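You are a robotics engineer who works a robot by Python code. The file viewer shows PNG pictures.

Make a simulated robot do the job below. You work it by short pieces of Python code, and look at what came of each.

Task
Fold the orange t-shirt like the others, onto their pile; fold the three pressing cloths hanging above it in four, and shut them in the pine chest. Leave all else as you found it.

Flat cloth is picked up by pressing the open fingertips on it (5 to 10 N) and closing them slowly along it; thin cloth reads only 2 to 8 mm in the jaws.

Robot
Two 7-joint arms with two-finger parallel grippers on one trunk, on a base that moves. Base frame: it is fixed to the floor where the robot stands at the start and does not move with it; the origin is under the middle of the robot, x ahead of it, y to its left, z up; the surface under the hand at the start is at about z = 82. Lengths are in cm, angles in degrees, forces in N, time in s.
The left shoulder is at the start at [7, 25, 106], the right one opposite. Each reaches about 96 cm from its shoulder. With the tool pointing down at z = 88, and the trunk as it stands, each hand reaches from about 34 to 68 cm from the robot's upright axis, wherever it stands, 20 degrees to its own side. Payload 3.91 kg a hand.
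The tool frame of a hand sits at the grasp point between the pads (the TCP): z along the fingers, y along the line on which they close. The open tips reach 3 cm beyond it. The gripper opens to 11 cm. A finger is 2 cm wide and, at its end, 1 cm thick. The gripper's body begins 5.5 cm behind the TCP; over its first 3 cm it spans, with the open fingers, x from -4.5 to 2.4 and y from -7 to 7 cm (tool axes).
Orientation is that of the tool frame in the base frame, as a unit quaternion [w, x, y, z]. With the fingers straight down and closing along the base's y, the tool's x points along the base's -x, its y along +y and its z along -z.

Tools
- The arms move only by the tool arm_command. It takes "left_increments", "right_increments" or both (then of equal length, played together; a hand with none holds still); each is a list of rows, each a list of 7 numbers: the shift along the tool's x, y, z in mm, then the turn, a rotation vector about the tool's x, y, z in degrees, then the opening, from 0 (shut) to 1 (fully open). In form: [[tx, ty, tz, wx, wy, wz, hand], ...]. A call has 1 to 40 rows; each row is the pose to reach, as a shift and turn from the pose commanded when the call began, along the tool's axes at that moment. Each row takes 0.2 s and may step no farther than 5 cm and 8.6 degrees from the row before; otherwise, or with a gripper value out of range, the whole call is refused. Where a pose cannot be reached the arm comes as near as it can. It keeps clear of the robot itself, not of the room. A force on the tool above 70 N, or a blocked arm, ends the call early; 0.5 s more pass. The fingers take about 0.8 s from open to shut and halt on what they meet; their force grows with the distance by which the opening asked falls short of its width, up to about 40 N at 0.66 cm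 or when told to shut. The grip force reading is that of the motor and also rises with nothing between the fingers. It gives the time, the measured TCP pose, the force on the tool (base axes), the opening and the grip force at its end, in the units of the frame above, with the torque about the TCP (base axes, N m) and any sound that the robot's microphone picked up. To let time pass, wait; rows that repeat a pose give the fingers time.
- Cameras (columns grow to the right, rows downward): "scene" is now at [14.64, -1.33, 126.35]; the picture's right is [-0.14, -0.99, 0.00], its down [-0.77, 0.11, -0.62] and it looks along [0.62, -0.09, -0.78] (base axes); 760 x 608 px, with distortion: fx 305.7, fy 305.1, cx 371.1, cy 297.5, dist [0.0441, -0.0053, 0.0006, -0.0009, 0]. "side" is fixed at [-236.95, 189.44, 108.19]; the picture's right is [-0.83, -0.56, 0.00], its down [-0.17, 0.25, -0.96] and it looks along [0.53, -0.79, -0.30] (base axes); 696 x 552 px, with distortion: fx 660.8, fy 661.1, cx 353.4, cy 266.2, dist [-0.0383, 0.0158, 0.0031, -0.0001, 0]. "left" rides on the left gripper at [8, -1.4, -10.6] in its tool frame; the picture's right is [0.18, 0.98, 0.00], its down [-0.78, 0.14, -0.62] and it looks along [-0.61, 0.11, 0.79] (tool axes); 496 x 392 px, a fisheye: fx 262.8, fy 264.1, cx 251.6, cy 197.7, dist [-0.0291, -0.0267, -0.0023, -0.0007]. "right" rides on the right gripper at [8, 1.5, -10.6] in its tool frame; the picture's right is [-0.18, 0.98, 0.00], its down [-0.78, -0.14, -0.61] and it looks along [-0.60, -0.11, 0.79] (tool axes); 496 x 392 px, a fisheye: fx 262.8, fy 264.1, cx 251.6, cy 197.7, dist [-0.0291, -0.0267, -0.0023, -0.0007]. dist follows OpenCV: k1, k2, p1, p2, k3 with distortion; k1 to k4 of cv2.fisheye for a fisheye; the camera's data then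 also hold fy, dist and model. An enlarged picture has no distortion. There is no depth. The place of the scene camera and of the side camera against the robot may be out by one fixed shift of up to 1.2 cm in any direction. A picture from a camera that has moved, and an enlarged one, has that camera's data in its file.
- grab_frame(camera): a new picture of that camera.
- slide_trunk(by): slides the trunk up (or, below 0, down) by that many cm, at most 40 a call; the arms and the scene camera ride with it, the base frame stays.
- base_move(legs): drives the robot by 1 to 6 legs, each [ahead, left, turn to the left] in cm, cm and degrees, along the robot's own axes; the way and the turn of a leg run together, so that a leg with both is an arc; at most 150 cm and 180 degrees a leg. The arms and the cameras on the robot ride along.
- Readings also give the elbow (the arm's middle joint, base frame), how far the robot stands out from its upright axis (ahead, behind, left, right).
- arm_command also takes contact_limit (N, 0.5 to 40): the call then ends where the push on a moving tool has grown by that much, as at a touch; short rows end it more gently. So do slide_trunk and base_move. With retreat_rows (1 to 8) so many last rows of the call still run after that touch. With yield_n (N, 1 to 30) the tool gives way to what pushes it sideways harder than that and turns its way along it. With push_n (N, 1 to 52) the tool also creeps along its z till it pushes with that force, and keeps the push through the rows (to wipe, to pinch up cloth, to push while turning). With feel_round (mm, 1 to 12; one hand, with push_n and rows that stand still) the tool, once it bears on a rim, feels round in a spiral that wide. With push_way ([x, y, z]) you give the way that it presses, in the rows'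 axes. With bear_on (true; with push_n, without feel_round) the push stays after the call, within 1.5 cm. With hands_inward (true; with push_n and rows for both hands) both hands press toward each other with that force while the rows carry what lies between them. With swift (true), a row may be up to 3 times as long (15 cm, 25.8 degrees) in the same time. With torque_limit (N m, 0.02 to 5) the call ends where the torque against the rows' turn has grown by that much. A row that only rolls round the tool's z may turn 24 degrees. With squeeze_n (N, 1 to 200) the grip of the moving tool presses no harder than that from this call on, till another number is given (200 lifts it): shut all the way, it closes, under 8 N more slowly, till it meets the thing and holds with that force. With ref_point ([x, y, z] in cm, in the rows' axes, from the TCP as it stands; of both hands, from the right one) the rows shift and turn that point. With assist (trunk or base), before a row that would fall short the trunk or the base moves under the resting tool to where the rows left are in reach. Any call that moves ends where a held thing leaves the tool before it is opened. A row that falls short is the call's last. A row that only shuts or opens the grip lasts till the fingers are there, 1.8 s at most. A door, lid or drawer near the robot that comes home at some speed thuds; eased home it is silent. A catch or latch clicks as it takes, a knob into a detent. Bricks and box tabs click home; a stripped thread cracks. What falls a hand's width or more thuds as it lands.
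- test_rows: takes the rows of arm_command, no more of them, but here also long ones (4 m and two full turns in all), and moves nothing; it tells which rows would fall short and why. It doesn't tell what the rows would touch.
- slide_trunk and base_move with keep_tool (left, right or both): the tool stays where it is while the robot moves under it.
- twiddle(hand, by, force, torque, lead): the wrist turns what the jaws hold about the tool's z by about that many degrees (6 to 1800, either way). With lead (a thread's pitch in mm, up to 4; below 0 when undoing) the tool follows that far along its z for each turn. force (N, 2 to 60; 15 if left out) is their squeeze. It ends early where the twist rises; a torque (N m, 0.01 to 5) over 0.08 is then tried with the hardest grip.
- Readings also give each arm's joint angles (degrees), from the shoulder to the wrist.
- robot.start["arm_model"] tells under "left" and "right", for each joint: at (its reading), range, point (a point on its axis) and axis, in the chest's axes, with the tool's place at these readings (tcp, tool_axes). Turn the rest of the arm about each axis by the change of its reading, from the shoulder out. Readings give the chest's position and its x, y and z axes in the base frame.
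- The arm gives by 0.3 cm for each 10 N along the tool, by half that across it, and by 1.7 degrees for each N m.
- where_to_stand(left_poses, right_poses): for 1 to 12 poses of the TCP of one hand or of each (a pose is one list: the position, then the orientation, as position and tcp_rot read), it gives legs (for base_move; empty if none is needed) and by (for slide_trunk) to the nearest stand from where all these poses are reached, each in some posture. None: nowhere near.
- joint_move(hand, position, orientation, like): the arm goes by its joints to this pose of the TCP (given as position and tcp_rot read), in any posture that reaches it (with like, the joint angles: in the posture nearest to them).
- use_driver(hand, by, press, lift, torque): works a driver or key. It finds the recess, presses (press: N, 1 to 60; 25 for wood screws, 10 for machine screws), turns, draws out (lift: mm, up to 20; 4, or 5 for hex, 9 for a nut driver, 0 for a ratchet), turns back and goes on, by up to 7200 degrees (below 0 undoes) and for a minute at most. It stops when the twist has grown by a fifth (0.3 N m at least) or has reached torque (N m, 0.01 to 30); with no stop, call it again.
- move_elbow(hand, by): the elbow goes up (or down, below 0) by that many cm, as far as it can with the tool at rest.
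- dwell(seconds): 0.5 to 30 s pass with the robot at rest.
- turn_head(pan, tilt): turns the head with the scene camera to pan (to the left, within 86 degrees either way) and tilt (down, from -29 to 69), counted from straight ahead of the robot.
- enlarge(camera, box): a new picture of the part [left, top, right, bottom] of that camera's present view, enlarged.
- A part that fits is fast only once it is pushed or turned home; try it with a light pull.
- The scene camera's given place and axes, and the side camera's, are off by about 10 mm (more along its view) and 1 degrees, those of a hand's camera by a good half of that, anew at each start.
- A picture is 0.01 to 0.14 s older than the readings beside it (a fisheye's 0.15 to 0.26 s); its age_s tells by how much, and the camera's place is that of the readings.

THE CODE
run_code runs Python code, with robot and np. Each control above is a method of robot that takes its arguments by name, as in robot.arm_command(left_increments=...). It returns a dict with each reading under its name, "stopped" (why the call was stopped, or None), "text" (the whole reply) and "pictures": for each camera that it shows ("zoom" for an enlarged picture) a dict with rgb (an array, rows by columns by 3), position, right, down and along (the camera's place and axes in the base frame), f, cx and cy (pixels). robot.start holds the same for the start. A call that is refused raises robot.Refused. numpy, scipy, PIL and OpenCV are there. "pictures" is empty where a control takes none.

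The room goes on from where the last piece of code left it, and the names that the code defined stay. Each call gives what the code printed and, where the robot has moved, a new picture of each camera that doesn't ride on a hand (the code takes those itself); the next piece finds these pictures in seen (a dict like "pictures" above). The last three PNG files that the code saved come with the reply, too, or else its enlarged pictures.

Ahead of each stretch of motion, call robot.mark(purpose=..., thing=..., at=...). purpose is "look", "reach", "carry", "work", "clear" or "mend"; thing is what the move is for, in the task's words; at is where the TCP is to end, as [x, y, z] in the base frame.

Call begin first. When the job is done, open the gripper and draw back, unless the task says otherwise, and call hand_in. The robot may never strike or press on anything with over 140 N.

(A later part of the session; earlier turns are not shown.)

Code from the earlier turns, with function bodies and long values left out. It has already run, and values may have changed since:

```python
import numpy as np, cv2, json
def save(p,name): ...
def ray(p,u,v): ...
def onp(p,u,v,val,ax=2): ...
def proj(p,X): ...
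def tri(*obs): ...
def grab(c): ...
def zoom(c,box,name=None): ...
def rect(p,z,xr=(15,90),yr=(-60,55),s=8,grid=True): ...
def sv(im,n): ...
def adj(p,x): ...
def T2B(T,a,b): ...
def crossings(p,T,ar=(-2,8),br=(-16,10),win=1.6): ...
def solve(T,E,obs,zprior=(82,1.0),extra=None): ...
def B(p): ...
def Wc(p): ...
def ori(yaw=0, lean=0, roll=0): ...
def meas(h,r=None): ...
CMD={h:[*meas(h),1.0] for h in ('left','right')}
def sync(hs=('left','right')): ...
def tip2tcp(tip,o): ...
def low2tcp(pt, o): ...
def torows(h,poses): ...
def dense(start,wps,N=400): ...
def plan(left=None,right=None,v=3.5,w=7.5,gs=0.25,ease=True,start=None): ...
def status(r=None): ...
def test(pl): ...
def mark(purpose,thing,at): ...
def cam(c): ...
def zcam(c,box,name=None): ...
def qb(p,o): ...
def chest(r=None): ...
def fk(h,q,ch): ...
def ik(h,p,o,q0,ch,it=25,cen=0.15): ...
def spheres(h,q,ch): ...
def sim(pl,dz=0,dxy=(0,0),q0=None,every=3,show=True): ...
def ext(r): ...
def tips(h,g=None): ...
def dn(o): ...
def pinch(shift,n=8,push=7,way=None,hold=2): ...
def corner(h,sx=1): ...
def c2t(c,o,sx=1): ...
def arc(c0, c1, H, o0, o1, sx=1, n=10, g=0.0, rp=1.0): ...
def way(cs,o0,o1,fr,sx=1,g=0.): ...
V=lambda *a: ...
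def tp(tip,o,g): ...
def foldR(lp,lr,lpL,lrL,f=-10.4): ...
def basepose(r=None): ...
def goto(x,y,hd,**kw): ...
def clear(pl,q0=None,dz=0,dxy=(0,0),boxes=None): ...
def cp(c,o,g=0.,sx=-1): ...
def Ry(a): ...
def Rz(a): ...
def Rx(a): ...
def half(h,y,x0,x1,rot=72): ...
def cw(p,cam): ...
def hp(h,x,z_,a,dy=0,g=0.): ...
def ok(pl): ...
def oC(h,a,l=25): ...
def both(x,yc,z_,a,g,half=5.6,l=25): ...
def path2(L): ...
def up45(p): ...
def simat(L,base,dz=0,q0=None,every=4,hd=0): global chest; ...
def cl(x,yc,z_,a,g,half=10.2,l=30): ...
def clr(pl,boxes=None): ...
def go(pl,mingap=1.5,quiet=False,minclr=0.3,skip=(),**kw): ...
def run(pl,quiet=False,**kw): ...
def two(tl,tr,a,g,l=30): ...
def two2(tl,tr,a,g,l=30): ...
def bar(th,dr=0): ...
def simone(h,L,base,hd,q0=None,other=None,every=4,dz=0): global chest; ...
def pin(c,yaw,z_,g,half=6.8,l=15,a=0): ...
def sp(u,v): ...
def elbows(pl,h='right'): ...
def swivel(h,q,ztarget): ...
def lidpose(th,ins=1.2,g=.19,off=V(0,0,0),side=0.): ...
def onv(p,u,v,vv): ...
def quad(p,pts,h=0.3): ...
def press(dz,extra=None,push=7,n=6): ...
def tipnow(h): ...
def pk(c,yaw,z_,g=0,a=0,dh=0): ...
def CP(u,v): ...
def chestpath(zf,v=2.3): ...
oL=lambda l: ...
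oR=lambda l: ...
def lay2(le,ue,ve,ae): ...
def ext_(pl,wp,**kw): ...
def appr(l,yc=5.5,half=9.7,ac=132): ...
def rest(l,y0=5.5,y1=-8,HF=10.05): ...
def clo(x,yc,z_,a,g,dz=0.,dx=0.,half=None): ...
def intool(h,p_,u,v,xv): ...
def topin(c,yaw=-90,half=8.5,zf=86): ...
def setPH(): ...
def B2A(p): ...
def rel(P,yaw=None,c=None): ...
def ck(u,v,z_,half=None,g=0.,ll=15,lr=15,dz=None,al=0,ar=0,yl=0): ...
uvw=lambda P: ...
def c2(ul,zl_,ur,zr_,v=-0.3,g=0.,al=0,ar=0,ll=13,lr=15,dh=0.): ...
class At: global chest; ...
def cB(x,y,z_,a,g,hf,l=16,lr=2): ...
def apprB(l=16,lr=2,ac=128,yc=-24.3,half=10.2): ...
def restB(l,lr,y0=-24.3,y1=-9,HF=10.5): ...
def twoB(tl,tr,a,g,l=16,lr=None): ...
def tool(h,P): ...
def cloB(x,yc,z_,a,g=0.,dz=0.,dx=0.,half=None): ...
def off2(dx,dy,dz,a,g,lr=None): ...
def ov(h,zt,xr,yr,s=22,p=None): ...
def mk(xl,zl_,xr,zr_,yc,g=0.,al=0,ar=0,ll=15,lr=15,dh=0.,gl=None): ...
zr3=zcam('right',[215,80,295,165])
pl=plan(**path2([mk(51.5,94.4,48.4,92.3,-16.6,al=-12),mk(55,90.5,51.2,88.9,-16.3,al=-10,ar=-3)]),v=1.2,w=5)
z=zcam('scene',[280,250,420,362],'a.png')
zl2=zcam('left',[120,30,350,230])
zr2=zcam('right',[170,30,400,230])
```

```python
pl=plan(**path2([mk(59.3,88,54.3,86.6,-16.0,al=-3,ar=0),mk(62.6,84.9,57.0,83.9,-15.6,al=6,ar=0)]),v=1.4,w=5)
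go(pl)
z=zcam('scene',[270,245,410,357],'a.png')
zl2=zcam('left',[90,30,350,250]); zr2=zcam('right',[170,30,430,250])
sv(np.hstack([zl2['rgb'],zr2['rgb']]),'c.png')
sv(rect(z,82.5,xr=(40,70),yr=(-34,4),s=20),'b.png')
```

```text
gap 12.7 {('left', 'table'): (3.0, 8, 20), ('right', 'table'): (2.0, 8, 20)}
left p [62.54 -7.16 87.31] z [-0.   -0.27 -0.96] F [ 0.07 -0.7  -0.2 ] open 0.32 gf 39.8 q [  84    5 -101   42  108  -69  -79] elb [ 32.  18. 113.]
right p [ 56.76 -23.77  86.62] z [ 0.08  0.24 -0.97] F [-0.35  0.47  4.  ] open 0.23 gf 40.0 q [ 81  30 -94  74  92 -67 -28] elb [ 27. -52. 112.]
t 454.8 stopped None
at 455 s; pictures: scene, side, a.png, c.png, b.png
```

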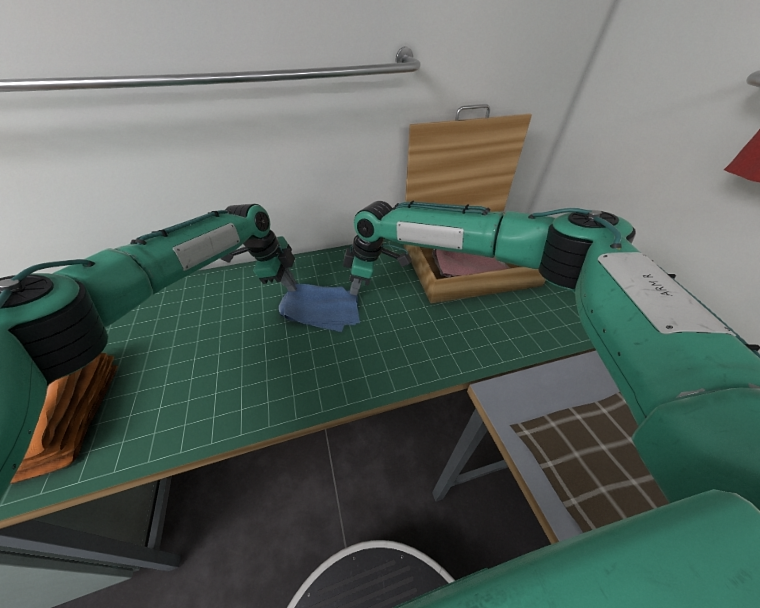

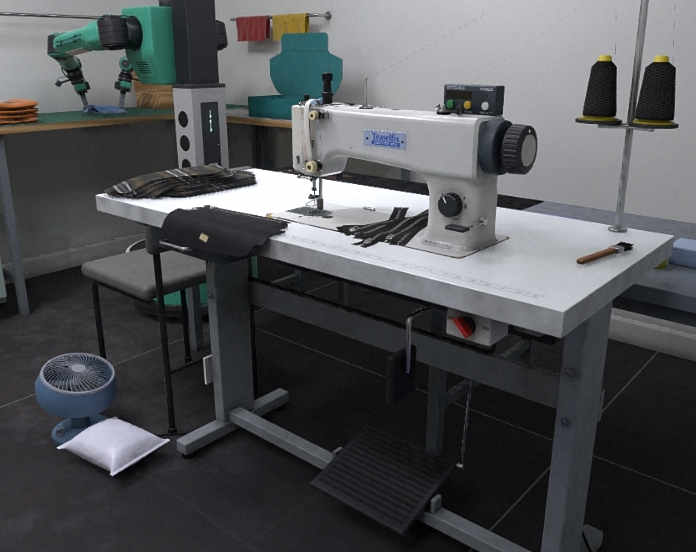

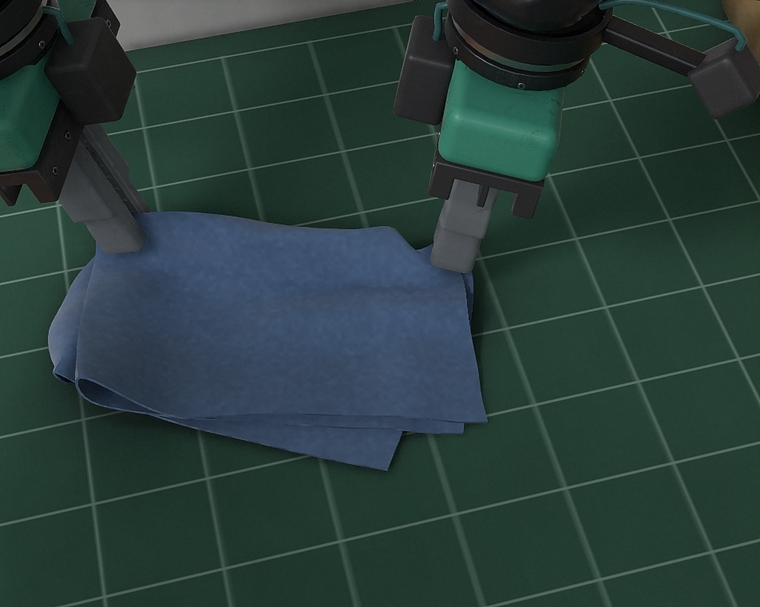

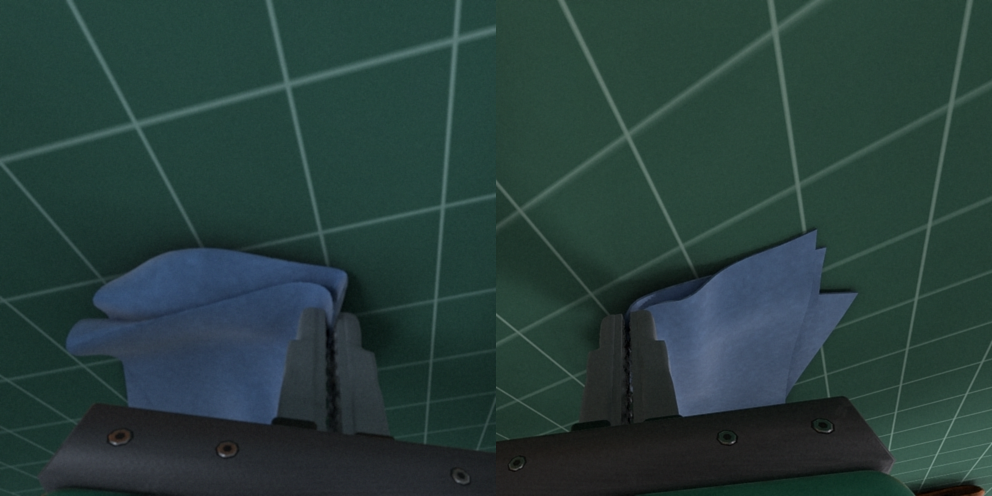

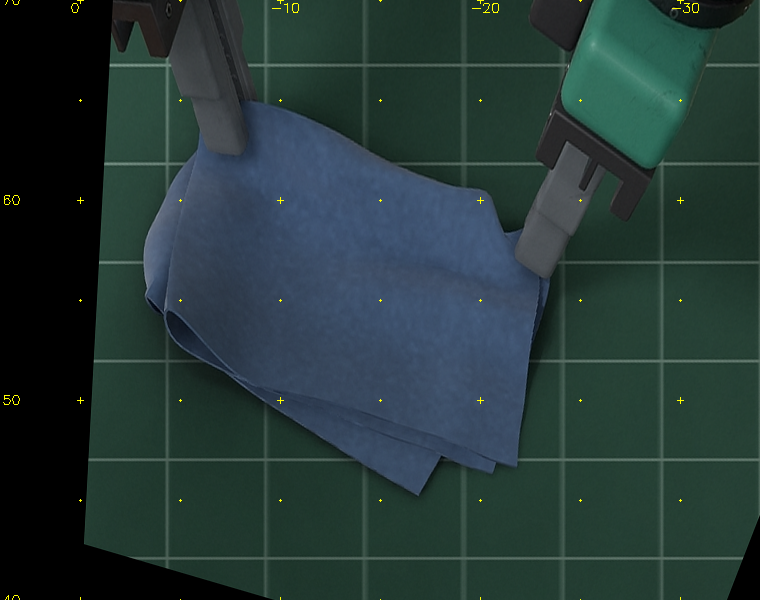

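```python
tl=CMD['left'][0]+CMD['left'][1].apply([0,0,3]); tr=CMD['right'][0]+CMD['right'][1].apply([0,0,3]); print(tl,tr)
Lr=np.hypot(*(tl-tr)[:2]); ps0=np.degrees(np.arctan2(tl[0]-tr[0],tl[1]-tr[1])); print(Lr,ps0)
def rp(ps,z_,a,g=0.,l=15,dr=0.): 
    t=np.radians(ps); return tp(V(tl[0]-(Lr+dr)*np.sin(t),tl[1]-(Lr+dr)*np.cos(t),z_),Rz(-ps)*oC('right',a,l),g)
pl=plan(right=[rp(ps0+1.5,84.4,-14,dr=-.1),rp(ps0+7,84.4,-24,dr=-.2),rp(ps0+13.5,84.2,-26,dr=-.2)],v=.8,w=5)
go(pl)
z=zcam('scene',[270,245,410,357],'a.png')
zr2=zcam('right',[170,30,430,250],'c.png')
sv(rect(z,82.5,xr=(40,70),yr=(-34,4),s=20),'b.png')
```

```text
[62.6  -8.17 84.9 ] [ 57.   -23.03  83.9 ]
15.887293443922218 20.63925860464886
gap 12.5 {('right', 'table'): (2.1, 0, 20)}
left p [62.57 -7.22 87.27] z [-0.   -0.27 -0.96] F [ 0.03 -0.3  -0.2 ] open 0.32 gf 40.0 q [  84    5 -101   42  108  -69  -79] elb [ 32.  18. 113.]
right p [ 54.48 -22.61  86.25] z [-0.21  0.45 -0.87] F [1.47 0.36 0.6 ] open 0.2 gf 39.3 q [ 76  28 -88  64 111 -76 -22] elb [ 27. -51. 109.]
t 458.0 stopped None
at 458 s; pictures: scene, side, a.png, c.png, b.png
```

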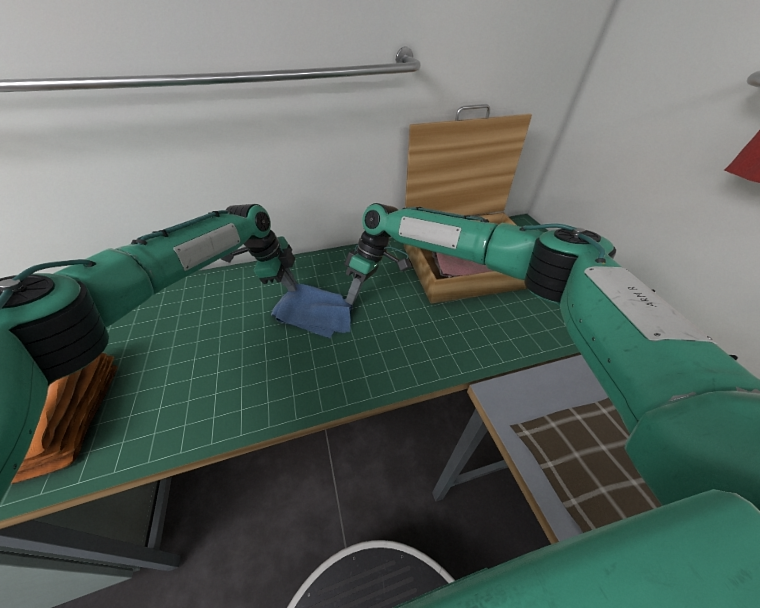

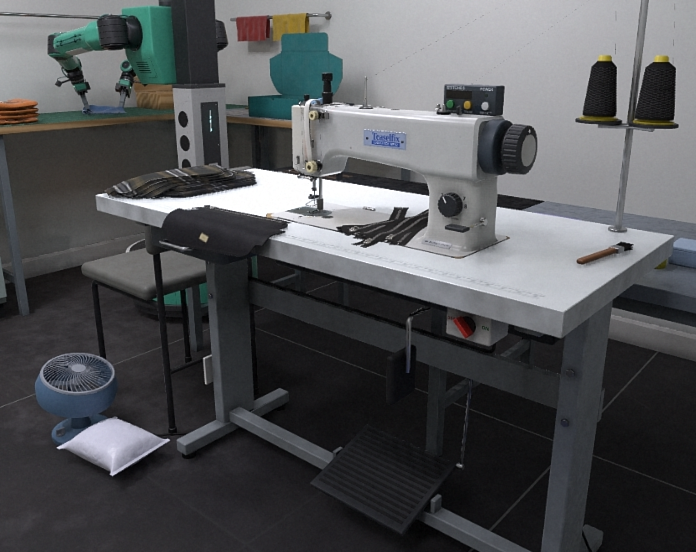

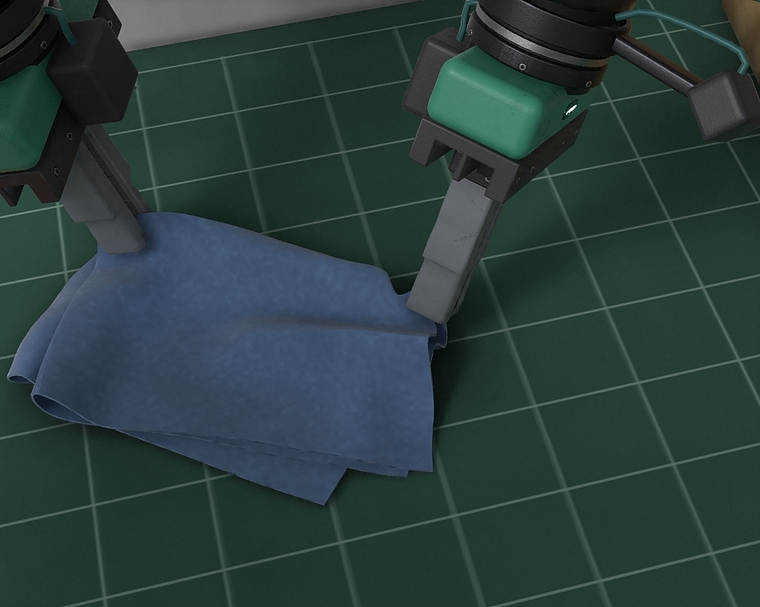

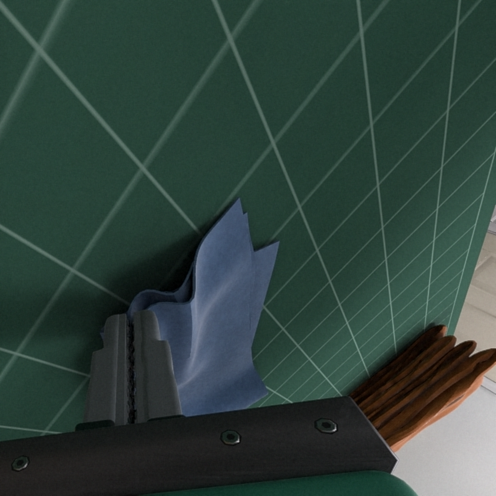

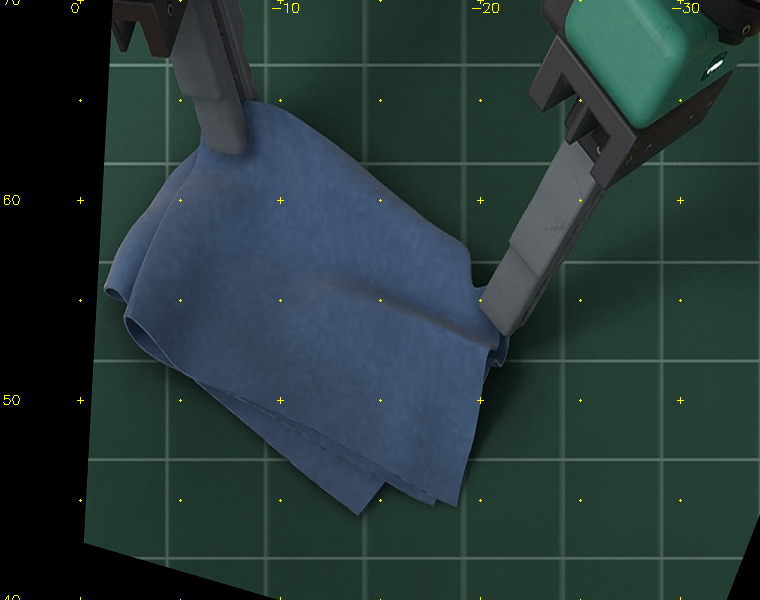

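```python
pl=plan(**path2([mk(60,89,53.5,88.3,-15,al=2,ar=-14),mk(56.5,95,53.5,94.5,-15,al=0,ar=-4),mk(54.3,98.8,54,98.4,-15,al=0,ar=0)]),v=1.8,w=5)
mark('mend','blue pressing cloth',pl['right'][-1][0])
go(pl)
z=zcam('scene',[275,225,415,337],'a.png')
zl2=zcam('left',[170,30,350,210]); zr2=zcam('right',[170,30,350,210])
sv(np.hstack([zl2['rgb'],zr2['rgb']]),'c.png')
```

```text
gap 12.4 {('left', 'table'): (3.4, 0, 20), ('right', 'table'): (2.6, 0, 20)}
left p [ 54.39  -6.26 101.28] z [-0.01 -0.25 -0.97] F [ 0.32 -0.17 -0.6 ] open 0.32 gf 39.8 q [ 100   18 -104   72  112  -72  -41] elb [ 30.  27. 124.]
right p [ 54.15 -23.81 100.85] z [ 0.    0.25 -0.97] F [ 0.71 -0.03  0.1 ] open 0.2 gf 40.1 q [ 90  33 -87  80  99 -82 -43] elb [ 27. -54. 118.]
t 460.9 stopped None
at 461 s; pictures: scene, side, a.png, c.png
```

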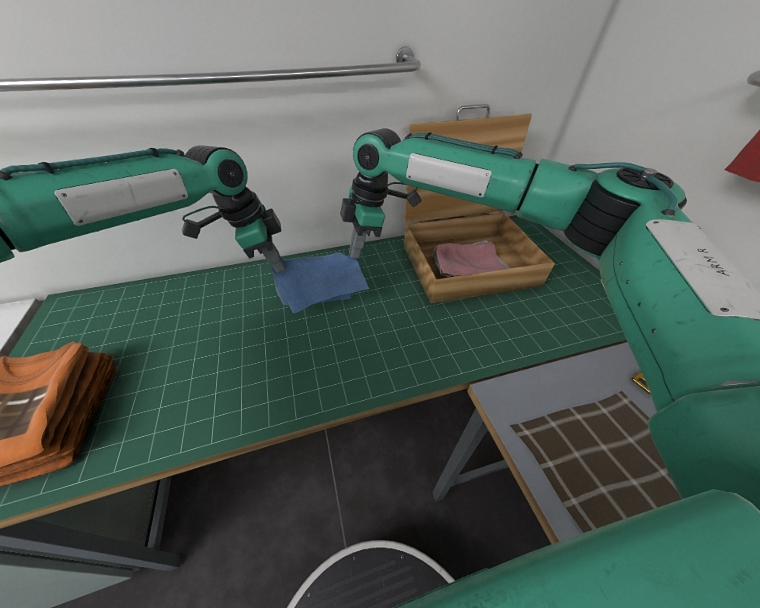

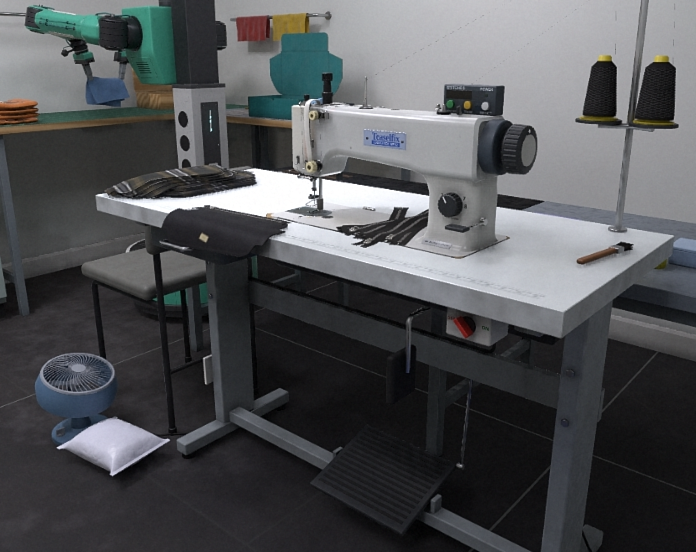

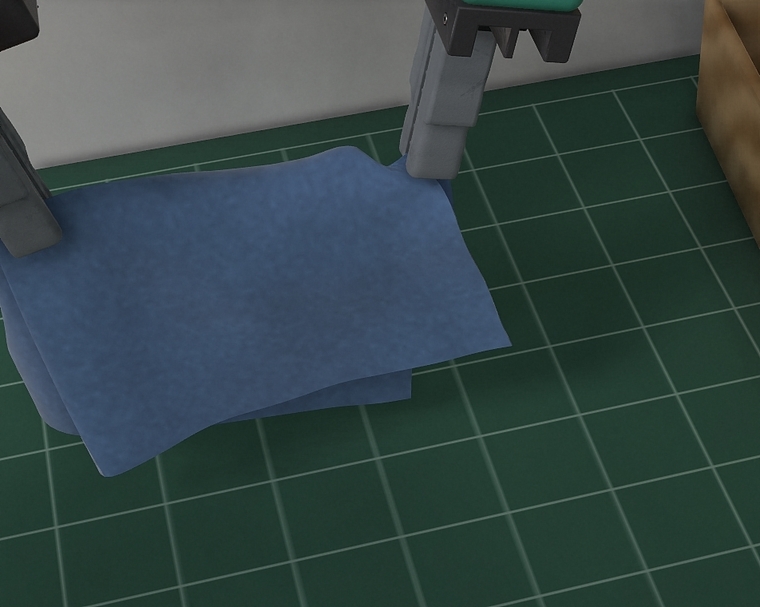

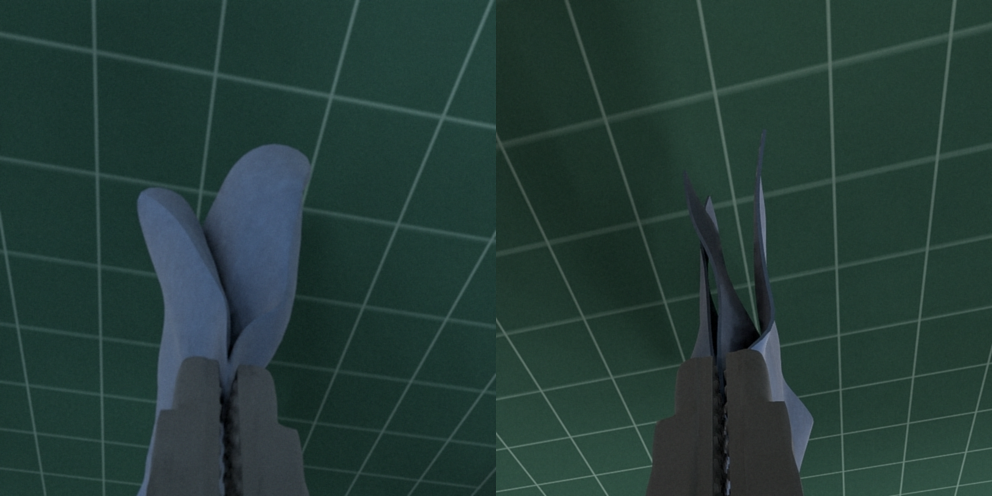

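```python
for nm,t in (('front outer',tri((z,512,346),(zr2,270,127))),('back',tri((z,411,398),(zr2,214,197))),('front tube',tri((z,107,476),(zl2,148,189)))): print(nm,t,rel(t[0]))
tp_=tipnow('right')
for d in (10.3,10.8,11.3): print(rel(onp(zr2,189,170,tp_[2]-d)))
print([rel(onp(zl2,300,150,zz)) for zz in (86.3,87)])
zr3=zcam('right',[215,70,295,165]); sv(np.clip((zr3['rgb']/255.)**0.6*330,0,255).astype(np.uint8),'a.png')
```

```text
front outer (array([ 51.42, -25.58,  88.55]), [0.04, 0.04]) [ -2.7 -10.6  -9.6]
back (array([ 54.03, -21.26,  83.95]), [0.11, 0.11]) [ -0.1  -6.2 -14.2]
front tube (array([50.6 , -7.37, 86.69]), [0.2, 0.2]) [ -3.8   7.6 -11.5]
[  0.4  -9.3 -10.5]
[  0.5  -9.  -11. ]
[  0.5  -8.8 -11.5]
[array([  2. ,   9.9, -11.9]), array([  1.9,  10.2, -11.2])]
at 462 s; pictures: a.png
```

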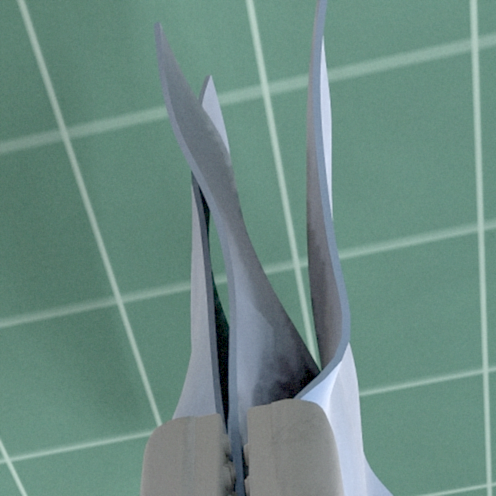

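```python
pl=plan(**path2([mk(53.4,97.6,52.9,96.4,-15),mk(51,95.4,49.6,93.8,-15)]),v=1.2,w=5)
go(pl,quiet=True)
zr2=zcam('right',[150,30,350,230]); zl2=zcam('left',[150,30,350,230]); im0=np.hstack([zl2['rgb'],zr2['rgb']])
sv(im0,'c.png'); z=zcam('scene',[275,245,415,357],'a.png')
```

```text
gap 12.7 {}
at 464 s; pictures: scene, side, c.png, a.png
```

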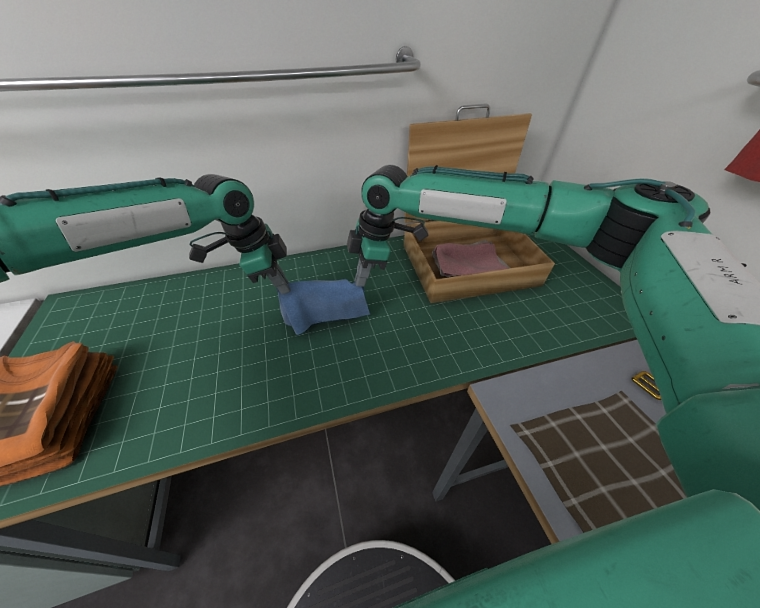

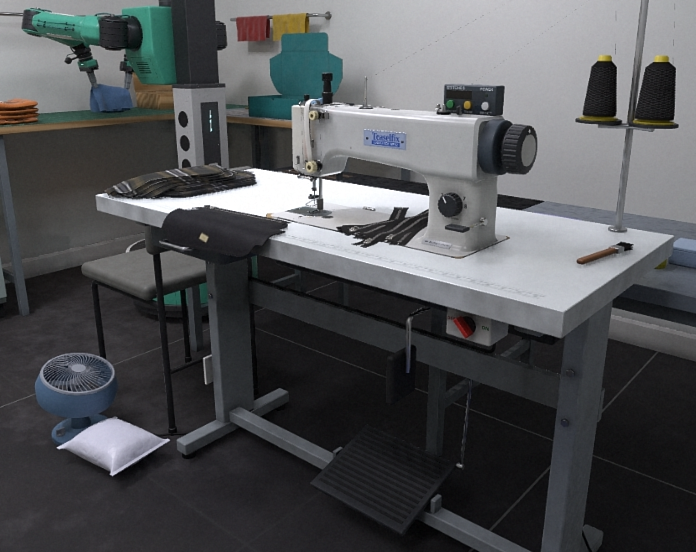

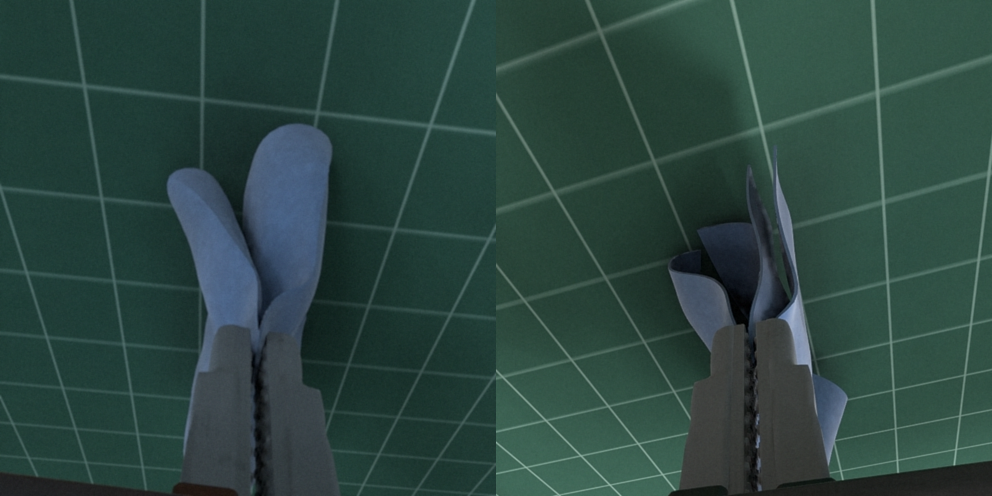

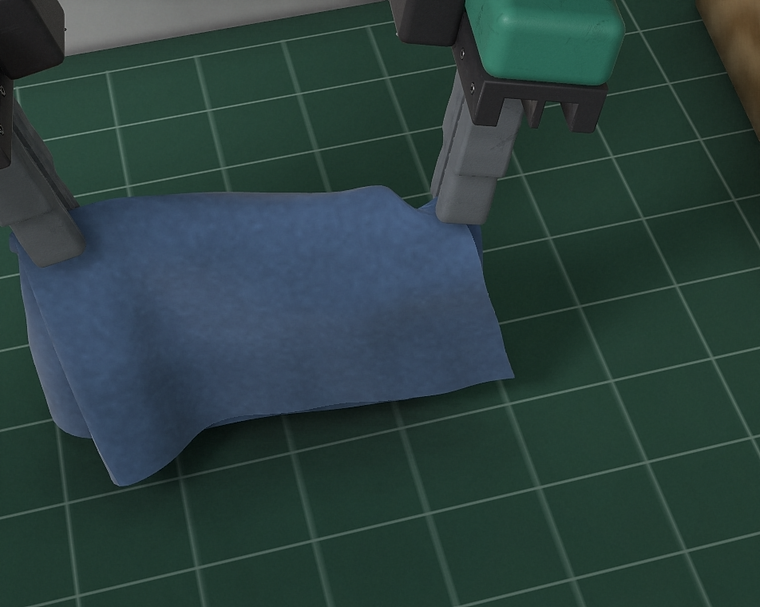

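```python
zr3=zcam('right',[205,80,285,170]); sv(np.clip((zr3['rgb']/255.)**0.55*340,0,255).astype(np.uint8),'a.png')
print(onp(zr2,203,228,82.2),onp(zr2,204,251,82.2),onp(zr2,173,262,84),tipnow('right'))
```

```text
[ 52.09 -21.    82.2 ] [ 52.47 -19.76  82.2 ] [ 53.69 -20.79  84.  ] [ 49.71 -22.98  93.35]
at 465 s; pictures: a.png
```

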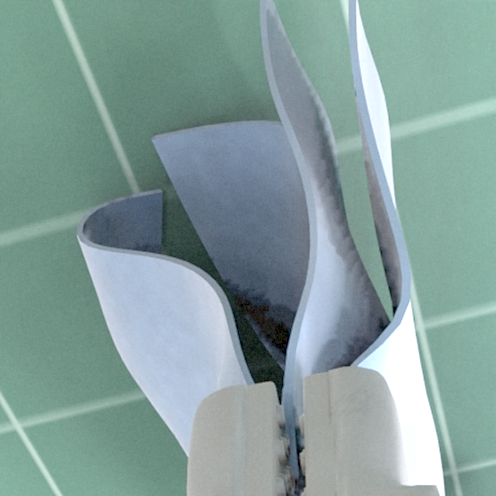

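```python
pl=plan(**path2([mk(48.8,96.1,47.3,95.0,-15),mk(46.3,95.5,44.6,94.0,-15)]),v=1.2,w=5)
go(pl,quiet=True)
zr3=zcam('right',[165,60,305,200]); zl2=zcam('left',[150,30,350,230])
sv(np.hstack([zl2['rgb'],np.clip((zr3['rgb']/255.)**0.55*340,0,255).astype(np.uint8)]),'c.png'); z=zcam('scene',[275,255,415,367],'a.png')
```

```text
gap 12.7 {}
at 467 s; pictures: scene, side, c.png, a.png
```

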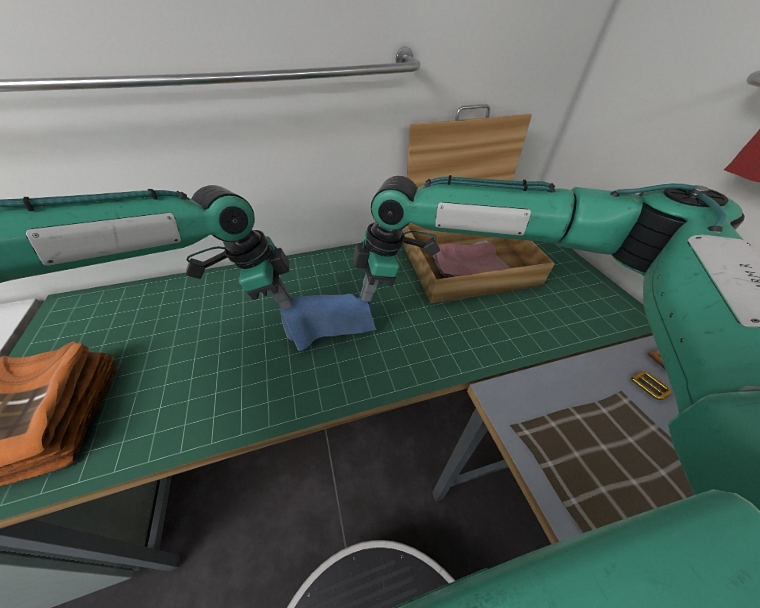

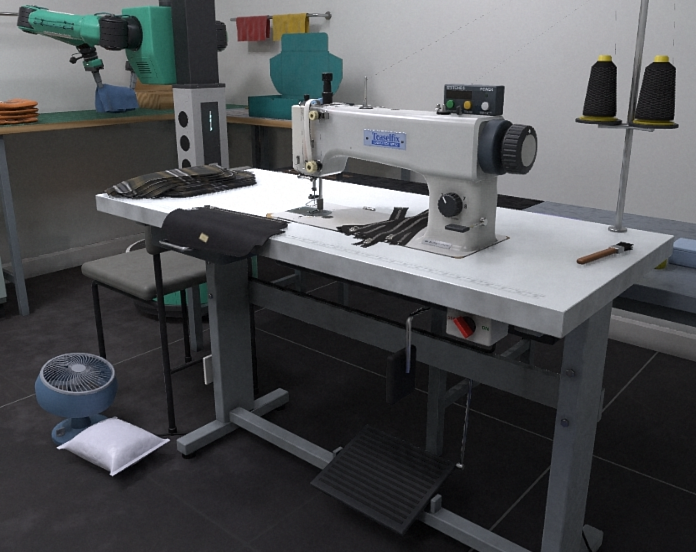

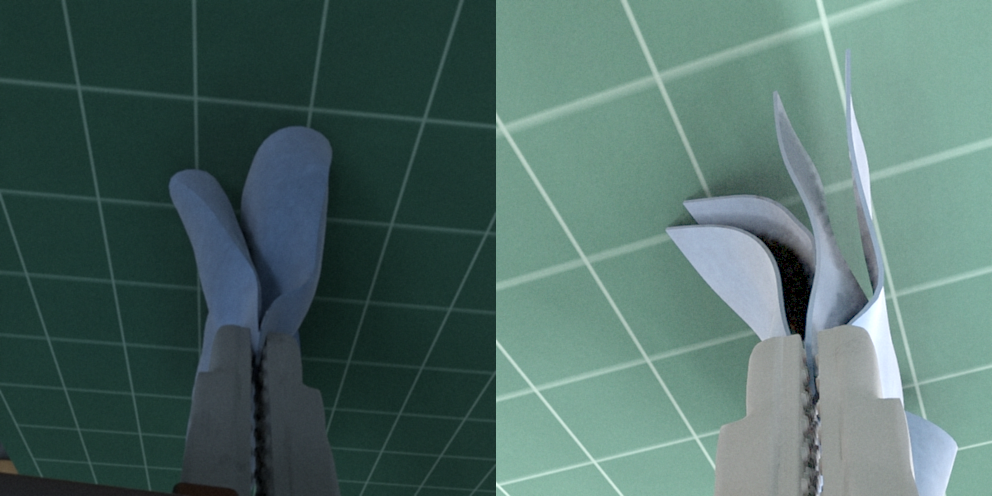

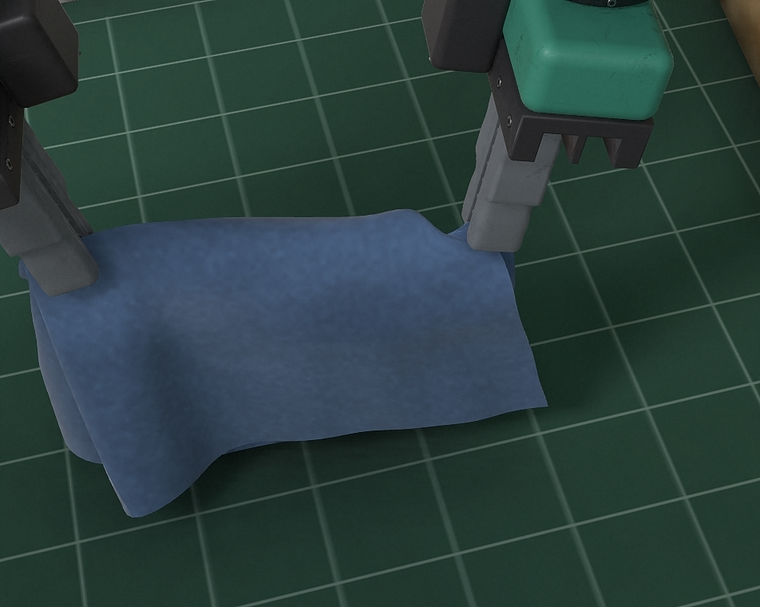

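```python
pl=plan(**path2([mk(45.4,94.2,45.3,93.2,-15,al=4),mk(44.4,92.8,47.9,91.9,-15,al=4)]),v=.9,w=5)
go(pl,quiet=True)
br=lambda im:np.clip((im/255.)**0.6*330,0,255).astype(np.uint8)
zr3=zcam('right',[150,50,350,230]); zl2=zcam('left',[150,30,350,210])
sv(np.hstack([br(zl2['rgb']),br(zr3['rgb'])]),'c.png'); z=zcam('scene',[270,255,410,367],'a.png')
```

```text
gap 12.6 {}
at 469 s; pictures: scene, side, c.png, a.png
```

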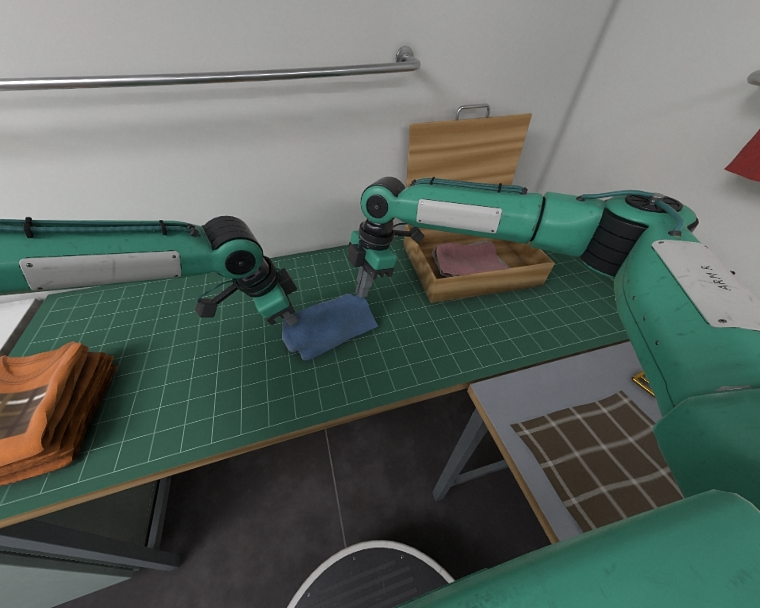

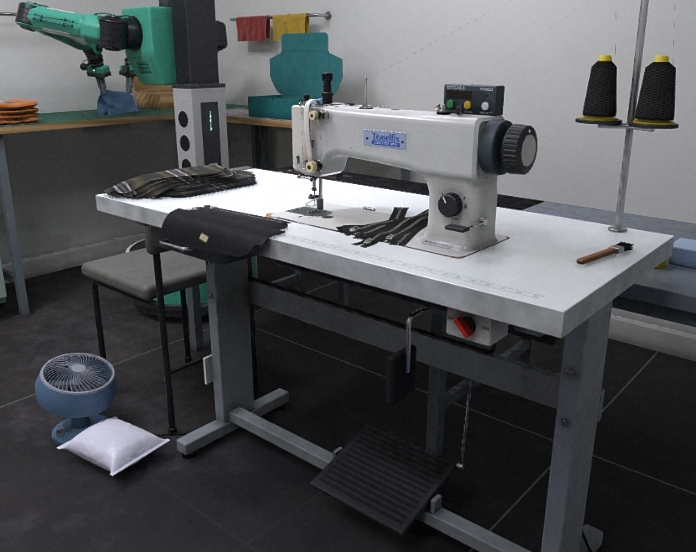

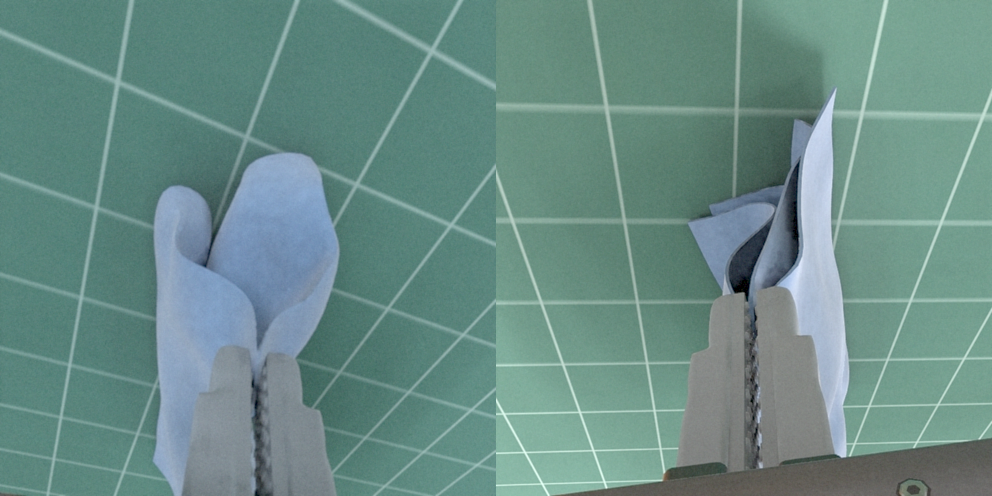

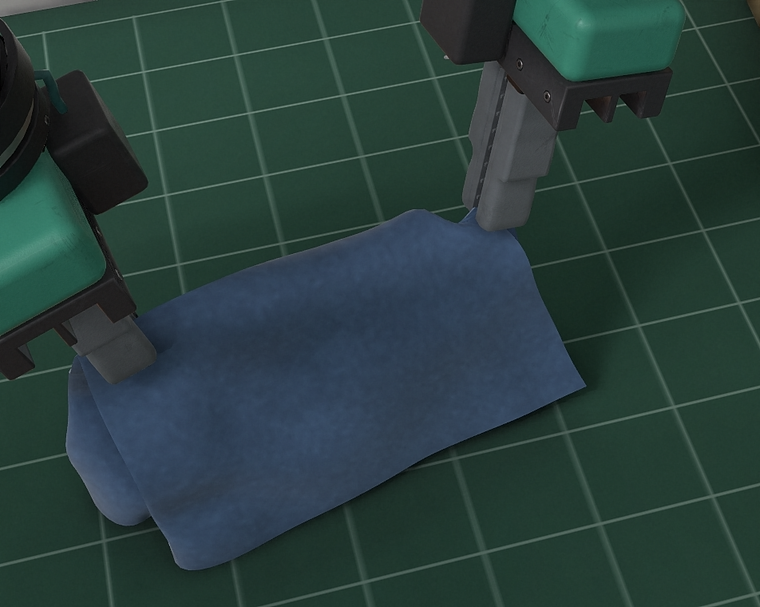

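```python
pl=plan(**path2([mk(44.2,96.5,46,95.8,-15,al=-5),mk(43.5,99.0,44,98.0,-15,al=-14,ar=-8)]),v=1.6,w=5)
go(pl,quiet=True)
zr3=zcam('right',[160,40,340,220]); zl2=zcam('left',[160,30,360,230])
sv(np.hstack([br(zl2['rgb']),br(zr3['rgb'])]),'c.png'); z=zcam('scene',[270,255,410,367],'a.png')
print(tipnow('left'),tipnow('right'))
```

```text
gap 12.6 {}
[43.53 -7.02 98.58] [ 44.11 -23.    97.6 ]
at 472 s; pictures: scene, side, c.png, a.png
```

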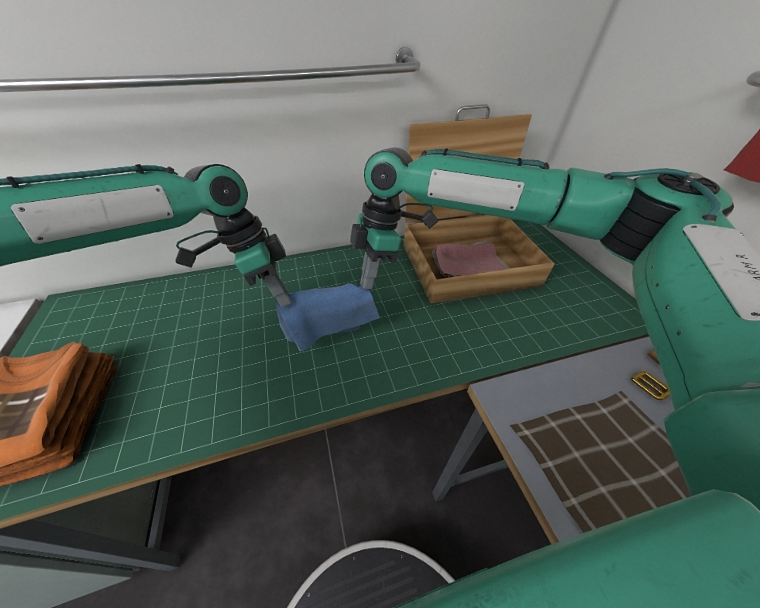

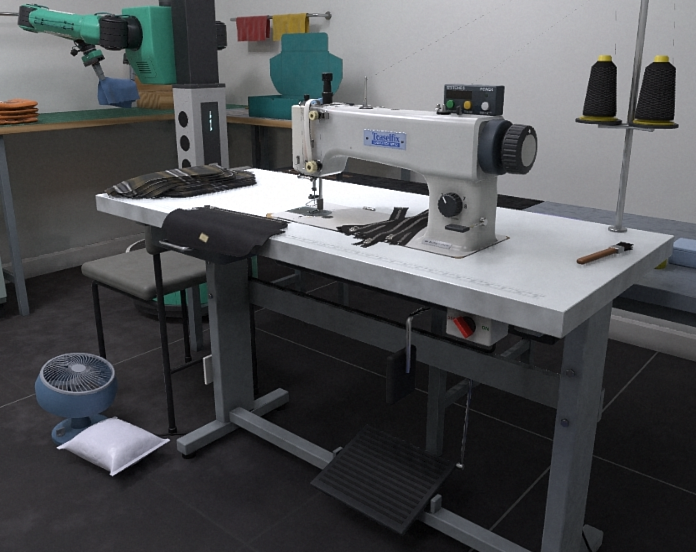

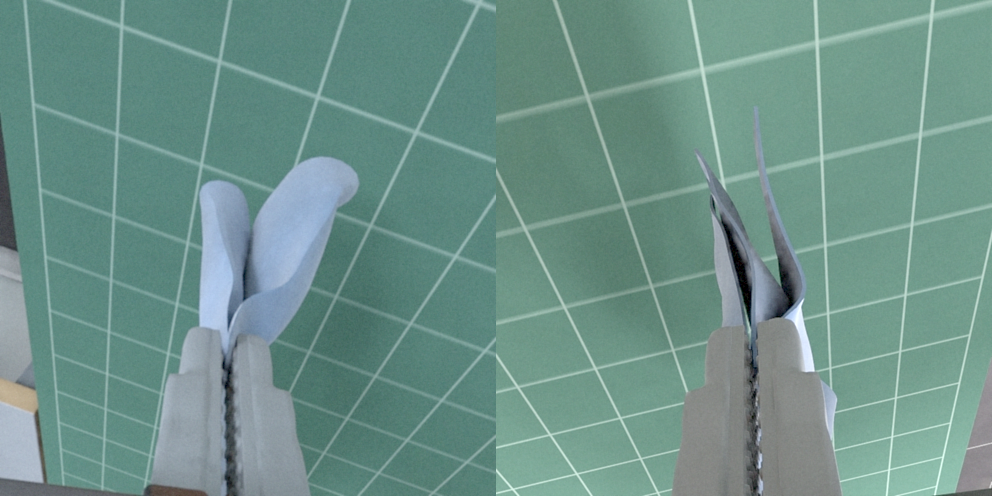

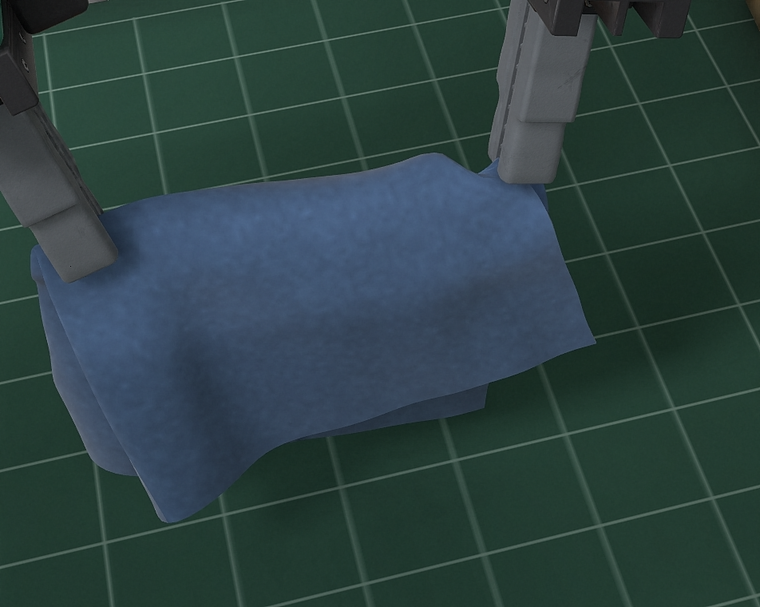

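```python
pl=plan(**path2([mk(44.5,97.8,45.7,95.8,-15,al=-14,ar=-8),mk(44.8,96.8,45.4,94.5,-15,al=-14,ar=-8),mk(44.6,96.0,44.3,93.5,-15,al=-14,ar=-10)]),v=.9,w=5)
go(pl,quiet=True)
zr3=zcam('right',[170,60,330,220]); zl2=zcam('left',[160,30,360,230])
sv(np.hstack([br(zl2['rgb']),br(zr3['rgb'])]),'c.png'); z=zcam('scene',[270,265,410,377],'a.png')
print(tipnow('left'),tipnow('right'))
```

```text
gap 12.6 {}
[44.67 -7.06 95.54] [ 44.4  -22.92  93.04]
at 475 s; pictures: scene, side, c.png, a.png
```

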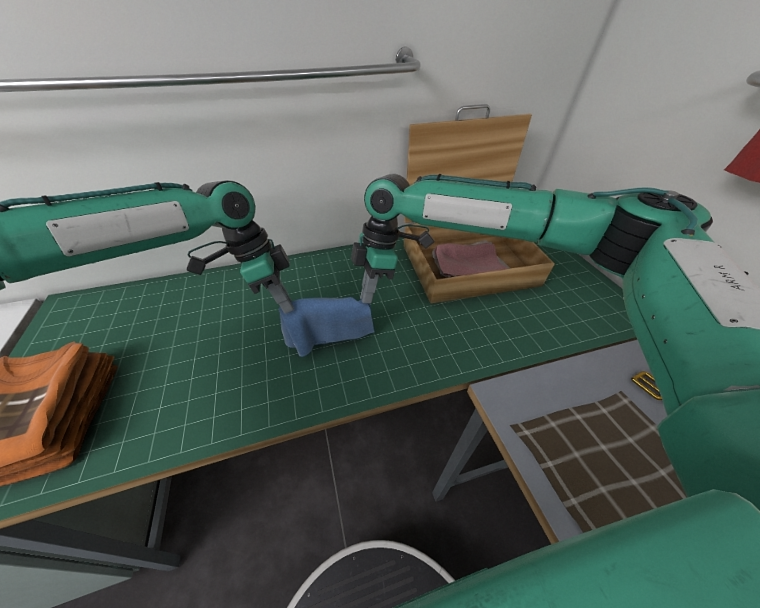

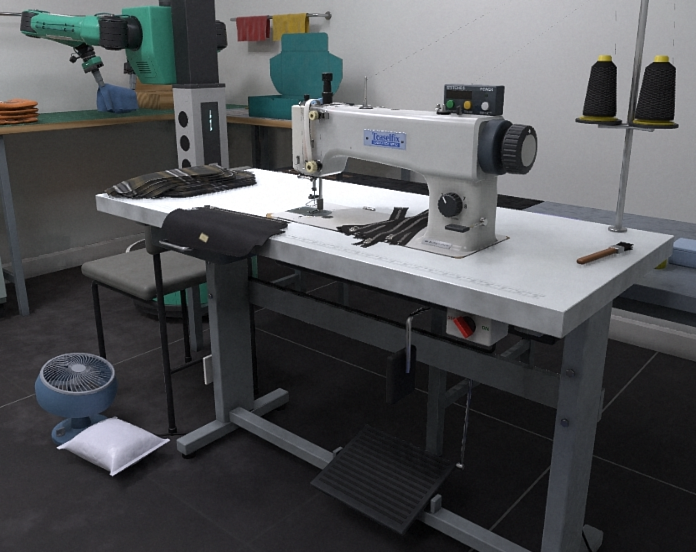

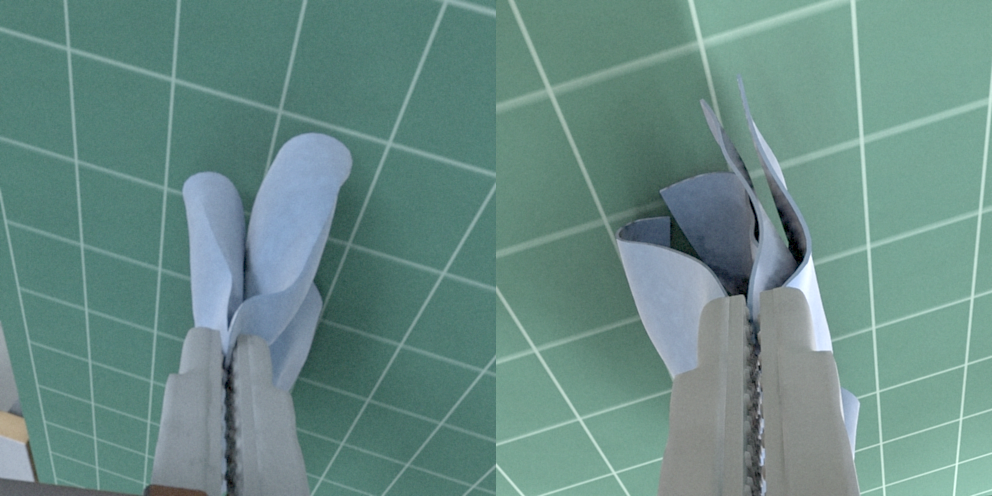

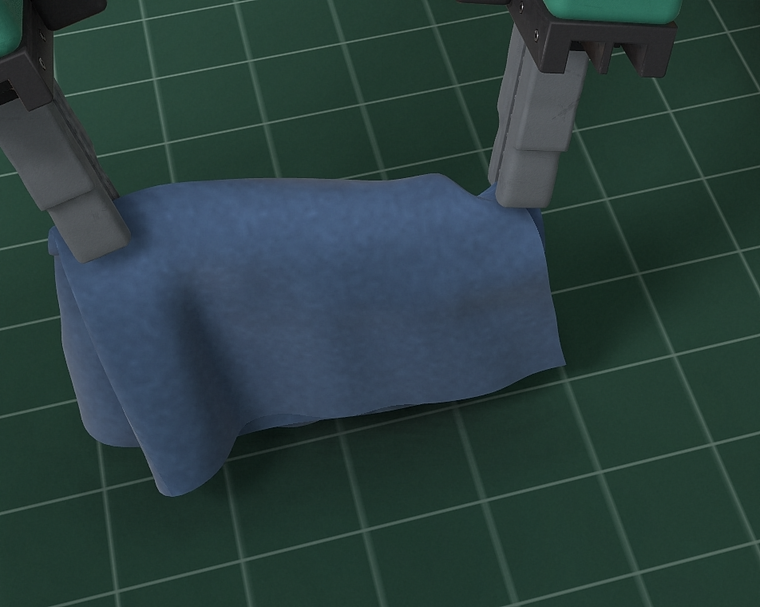

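```python
pl=plan(**path2([mk(45.8,96.6,46.5,95.0,-15,al=-14,ar=-10),mk(47.3,96.4,48.7,94.6,-15,al=-14,ar=-10),mk(47.5,95.8,47.6,93.6,-15,al=-14,ar=-14)]),v=.9,w=5)
go(pl,quiet=True)
zr3=zcam('right',[170,60,330,220]); zl2=zcam('left',[160,30,360,230])
sv(np.hstack([br(zl2['rgb']),br(zr3['rgb'])]),'c.png'); z=zcam('scene',[270,265,410,377],'a.png')
print(tipnow('left'),tipnow('right'))
```

```text
gap 12.6 {}
[47.46 -7.06 95.45] [ 47.71 -22.95  93.14]
at 478 s; pictures: scene, side, c.png, a.png
```

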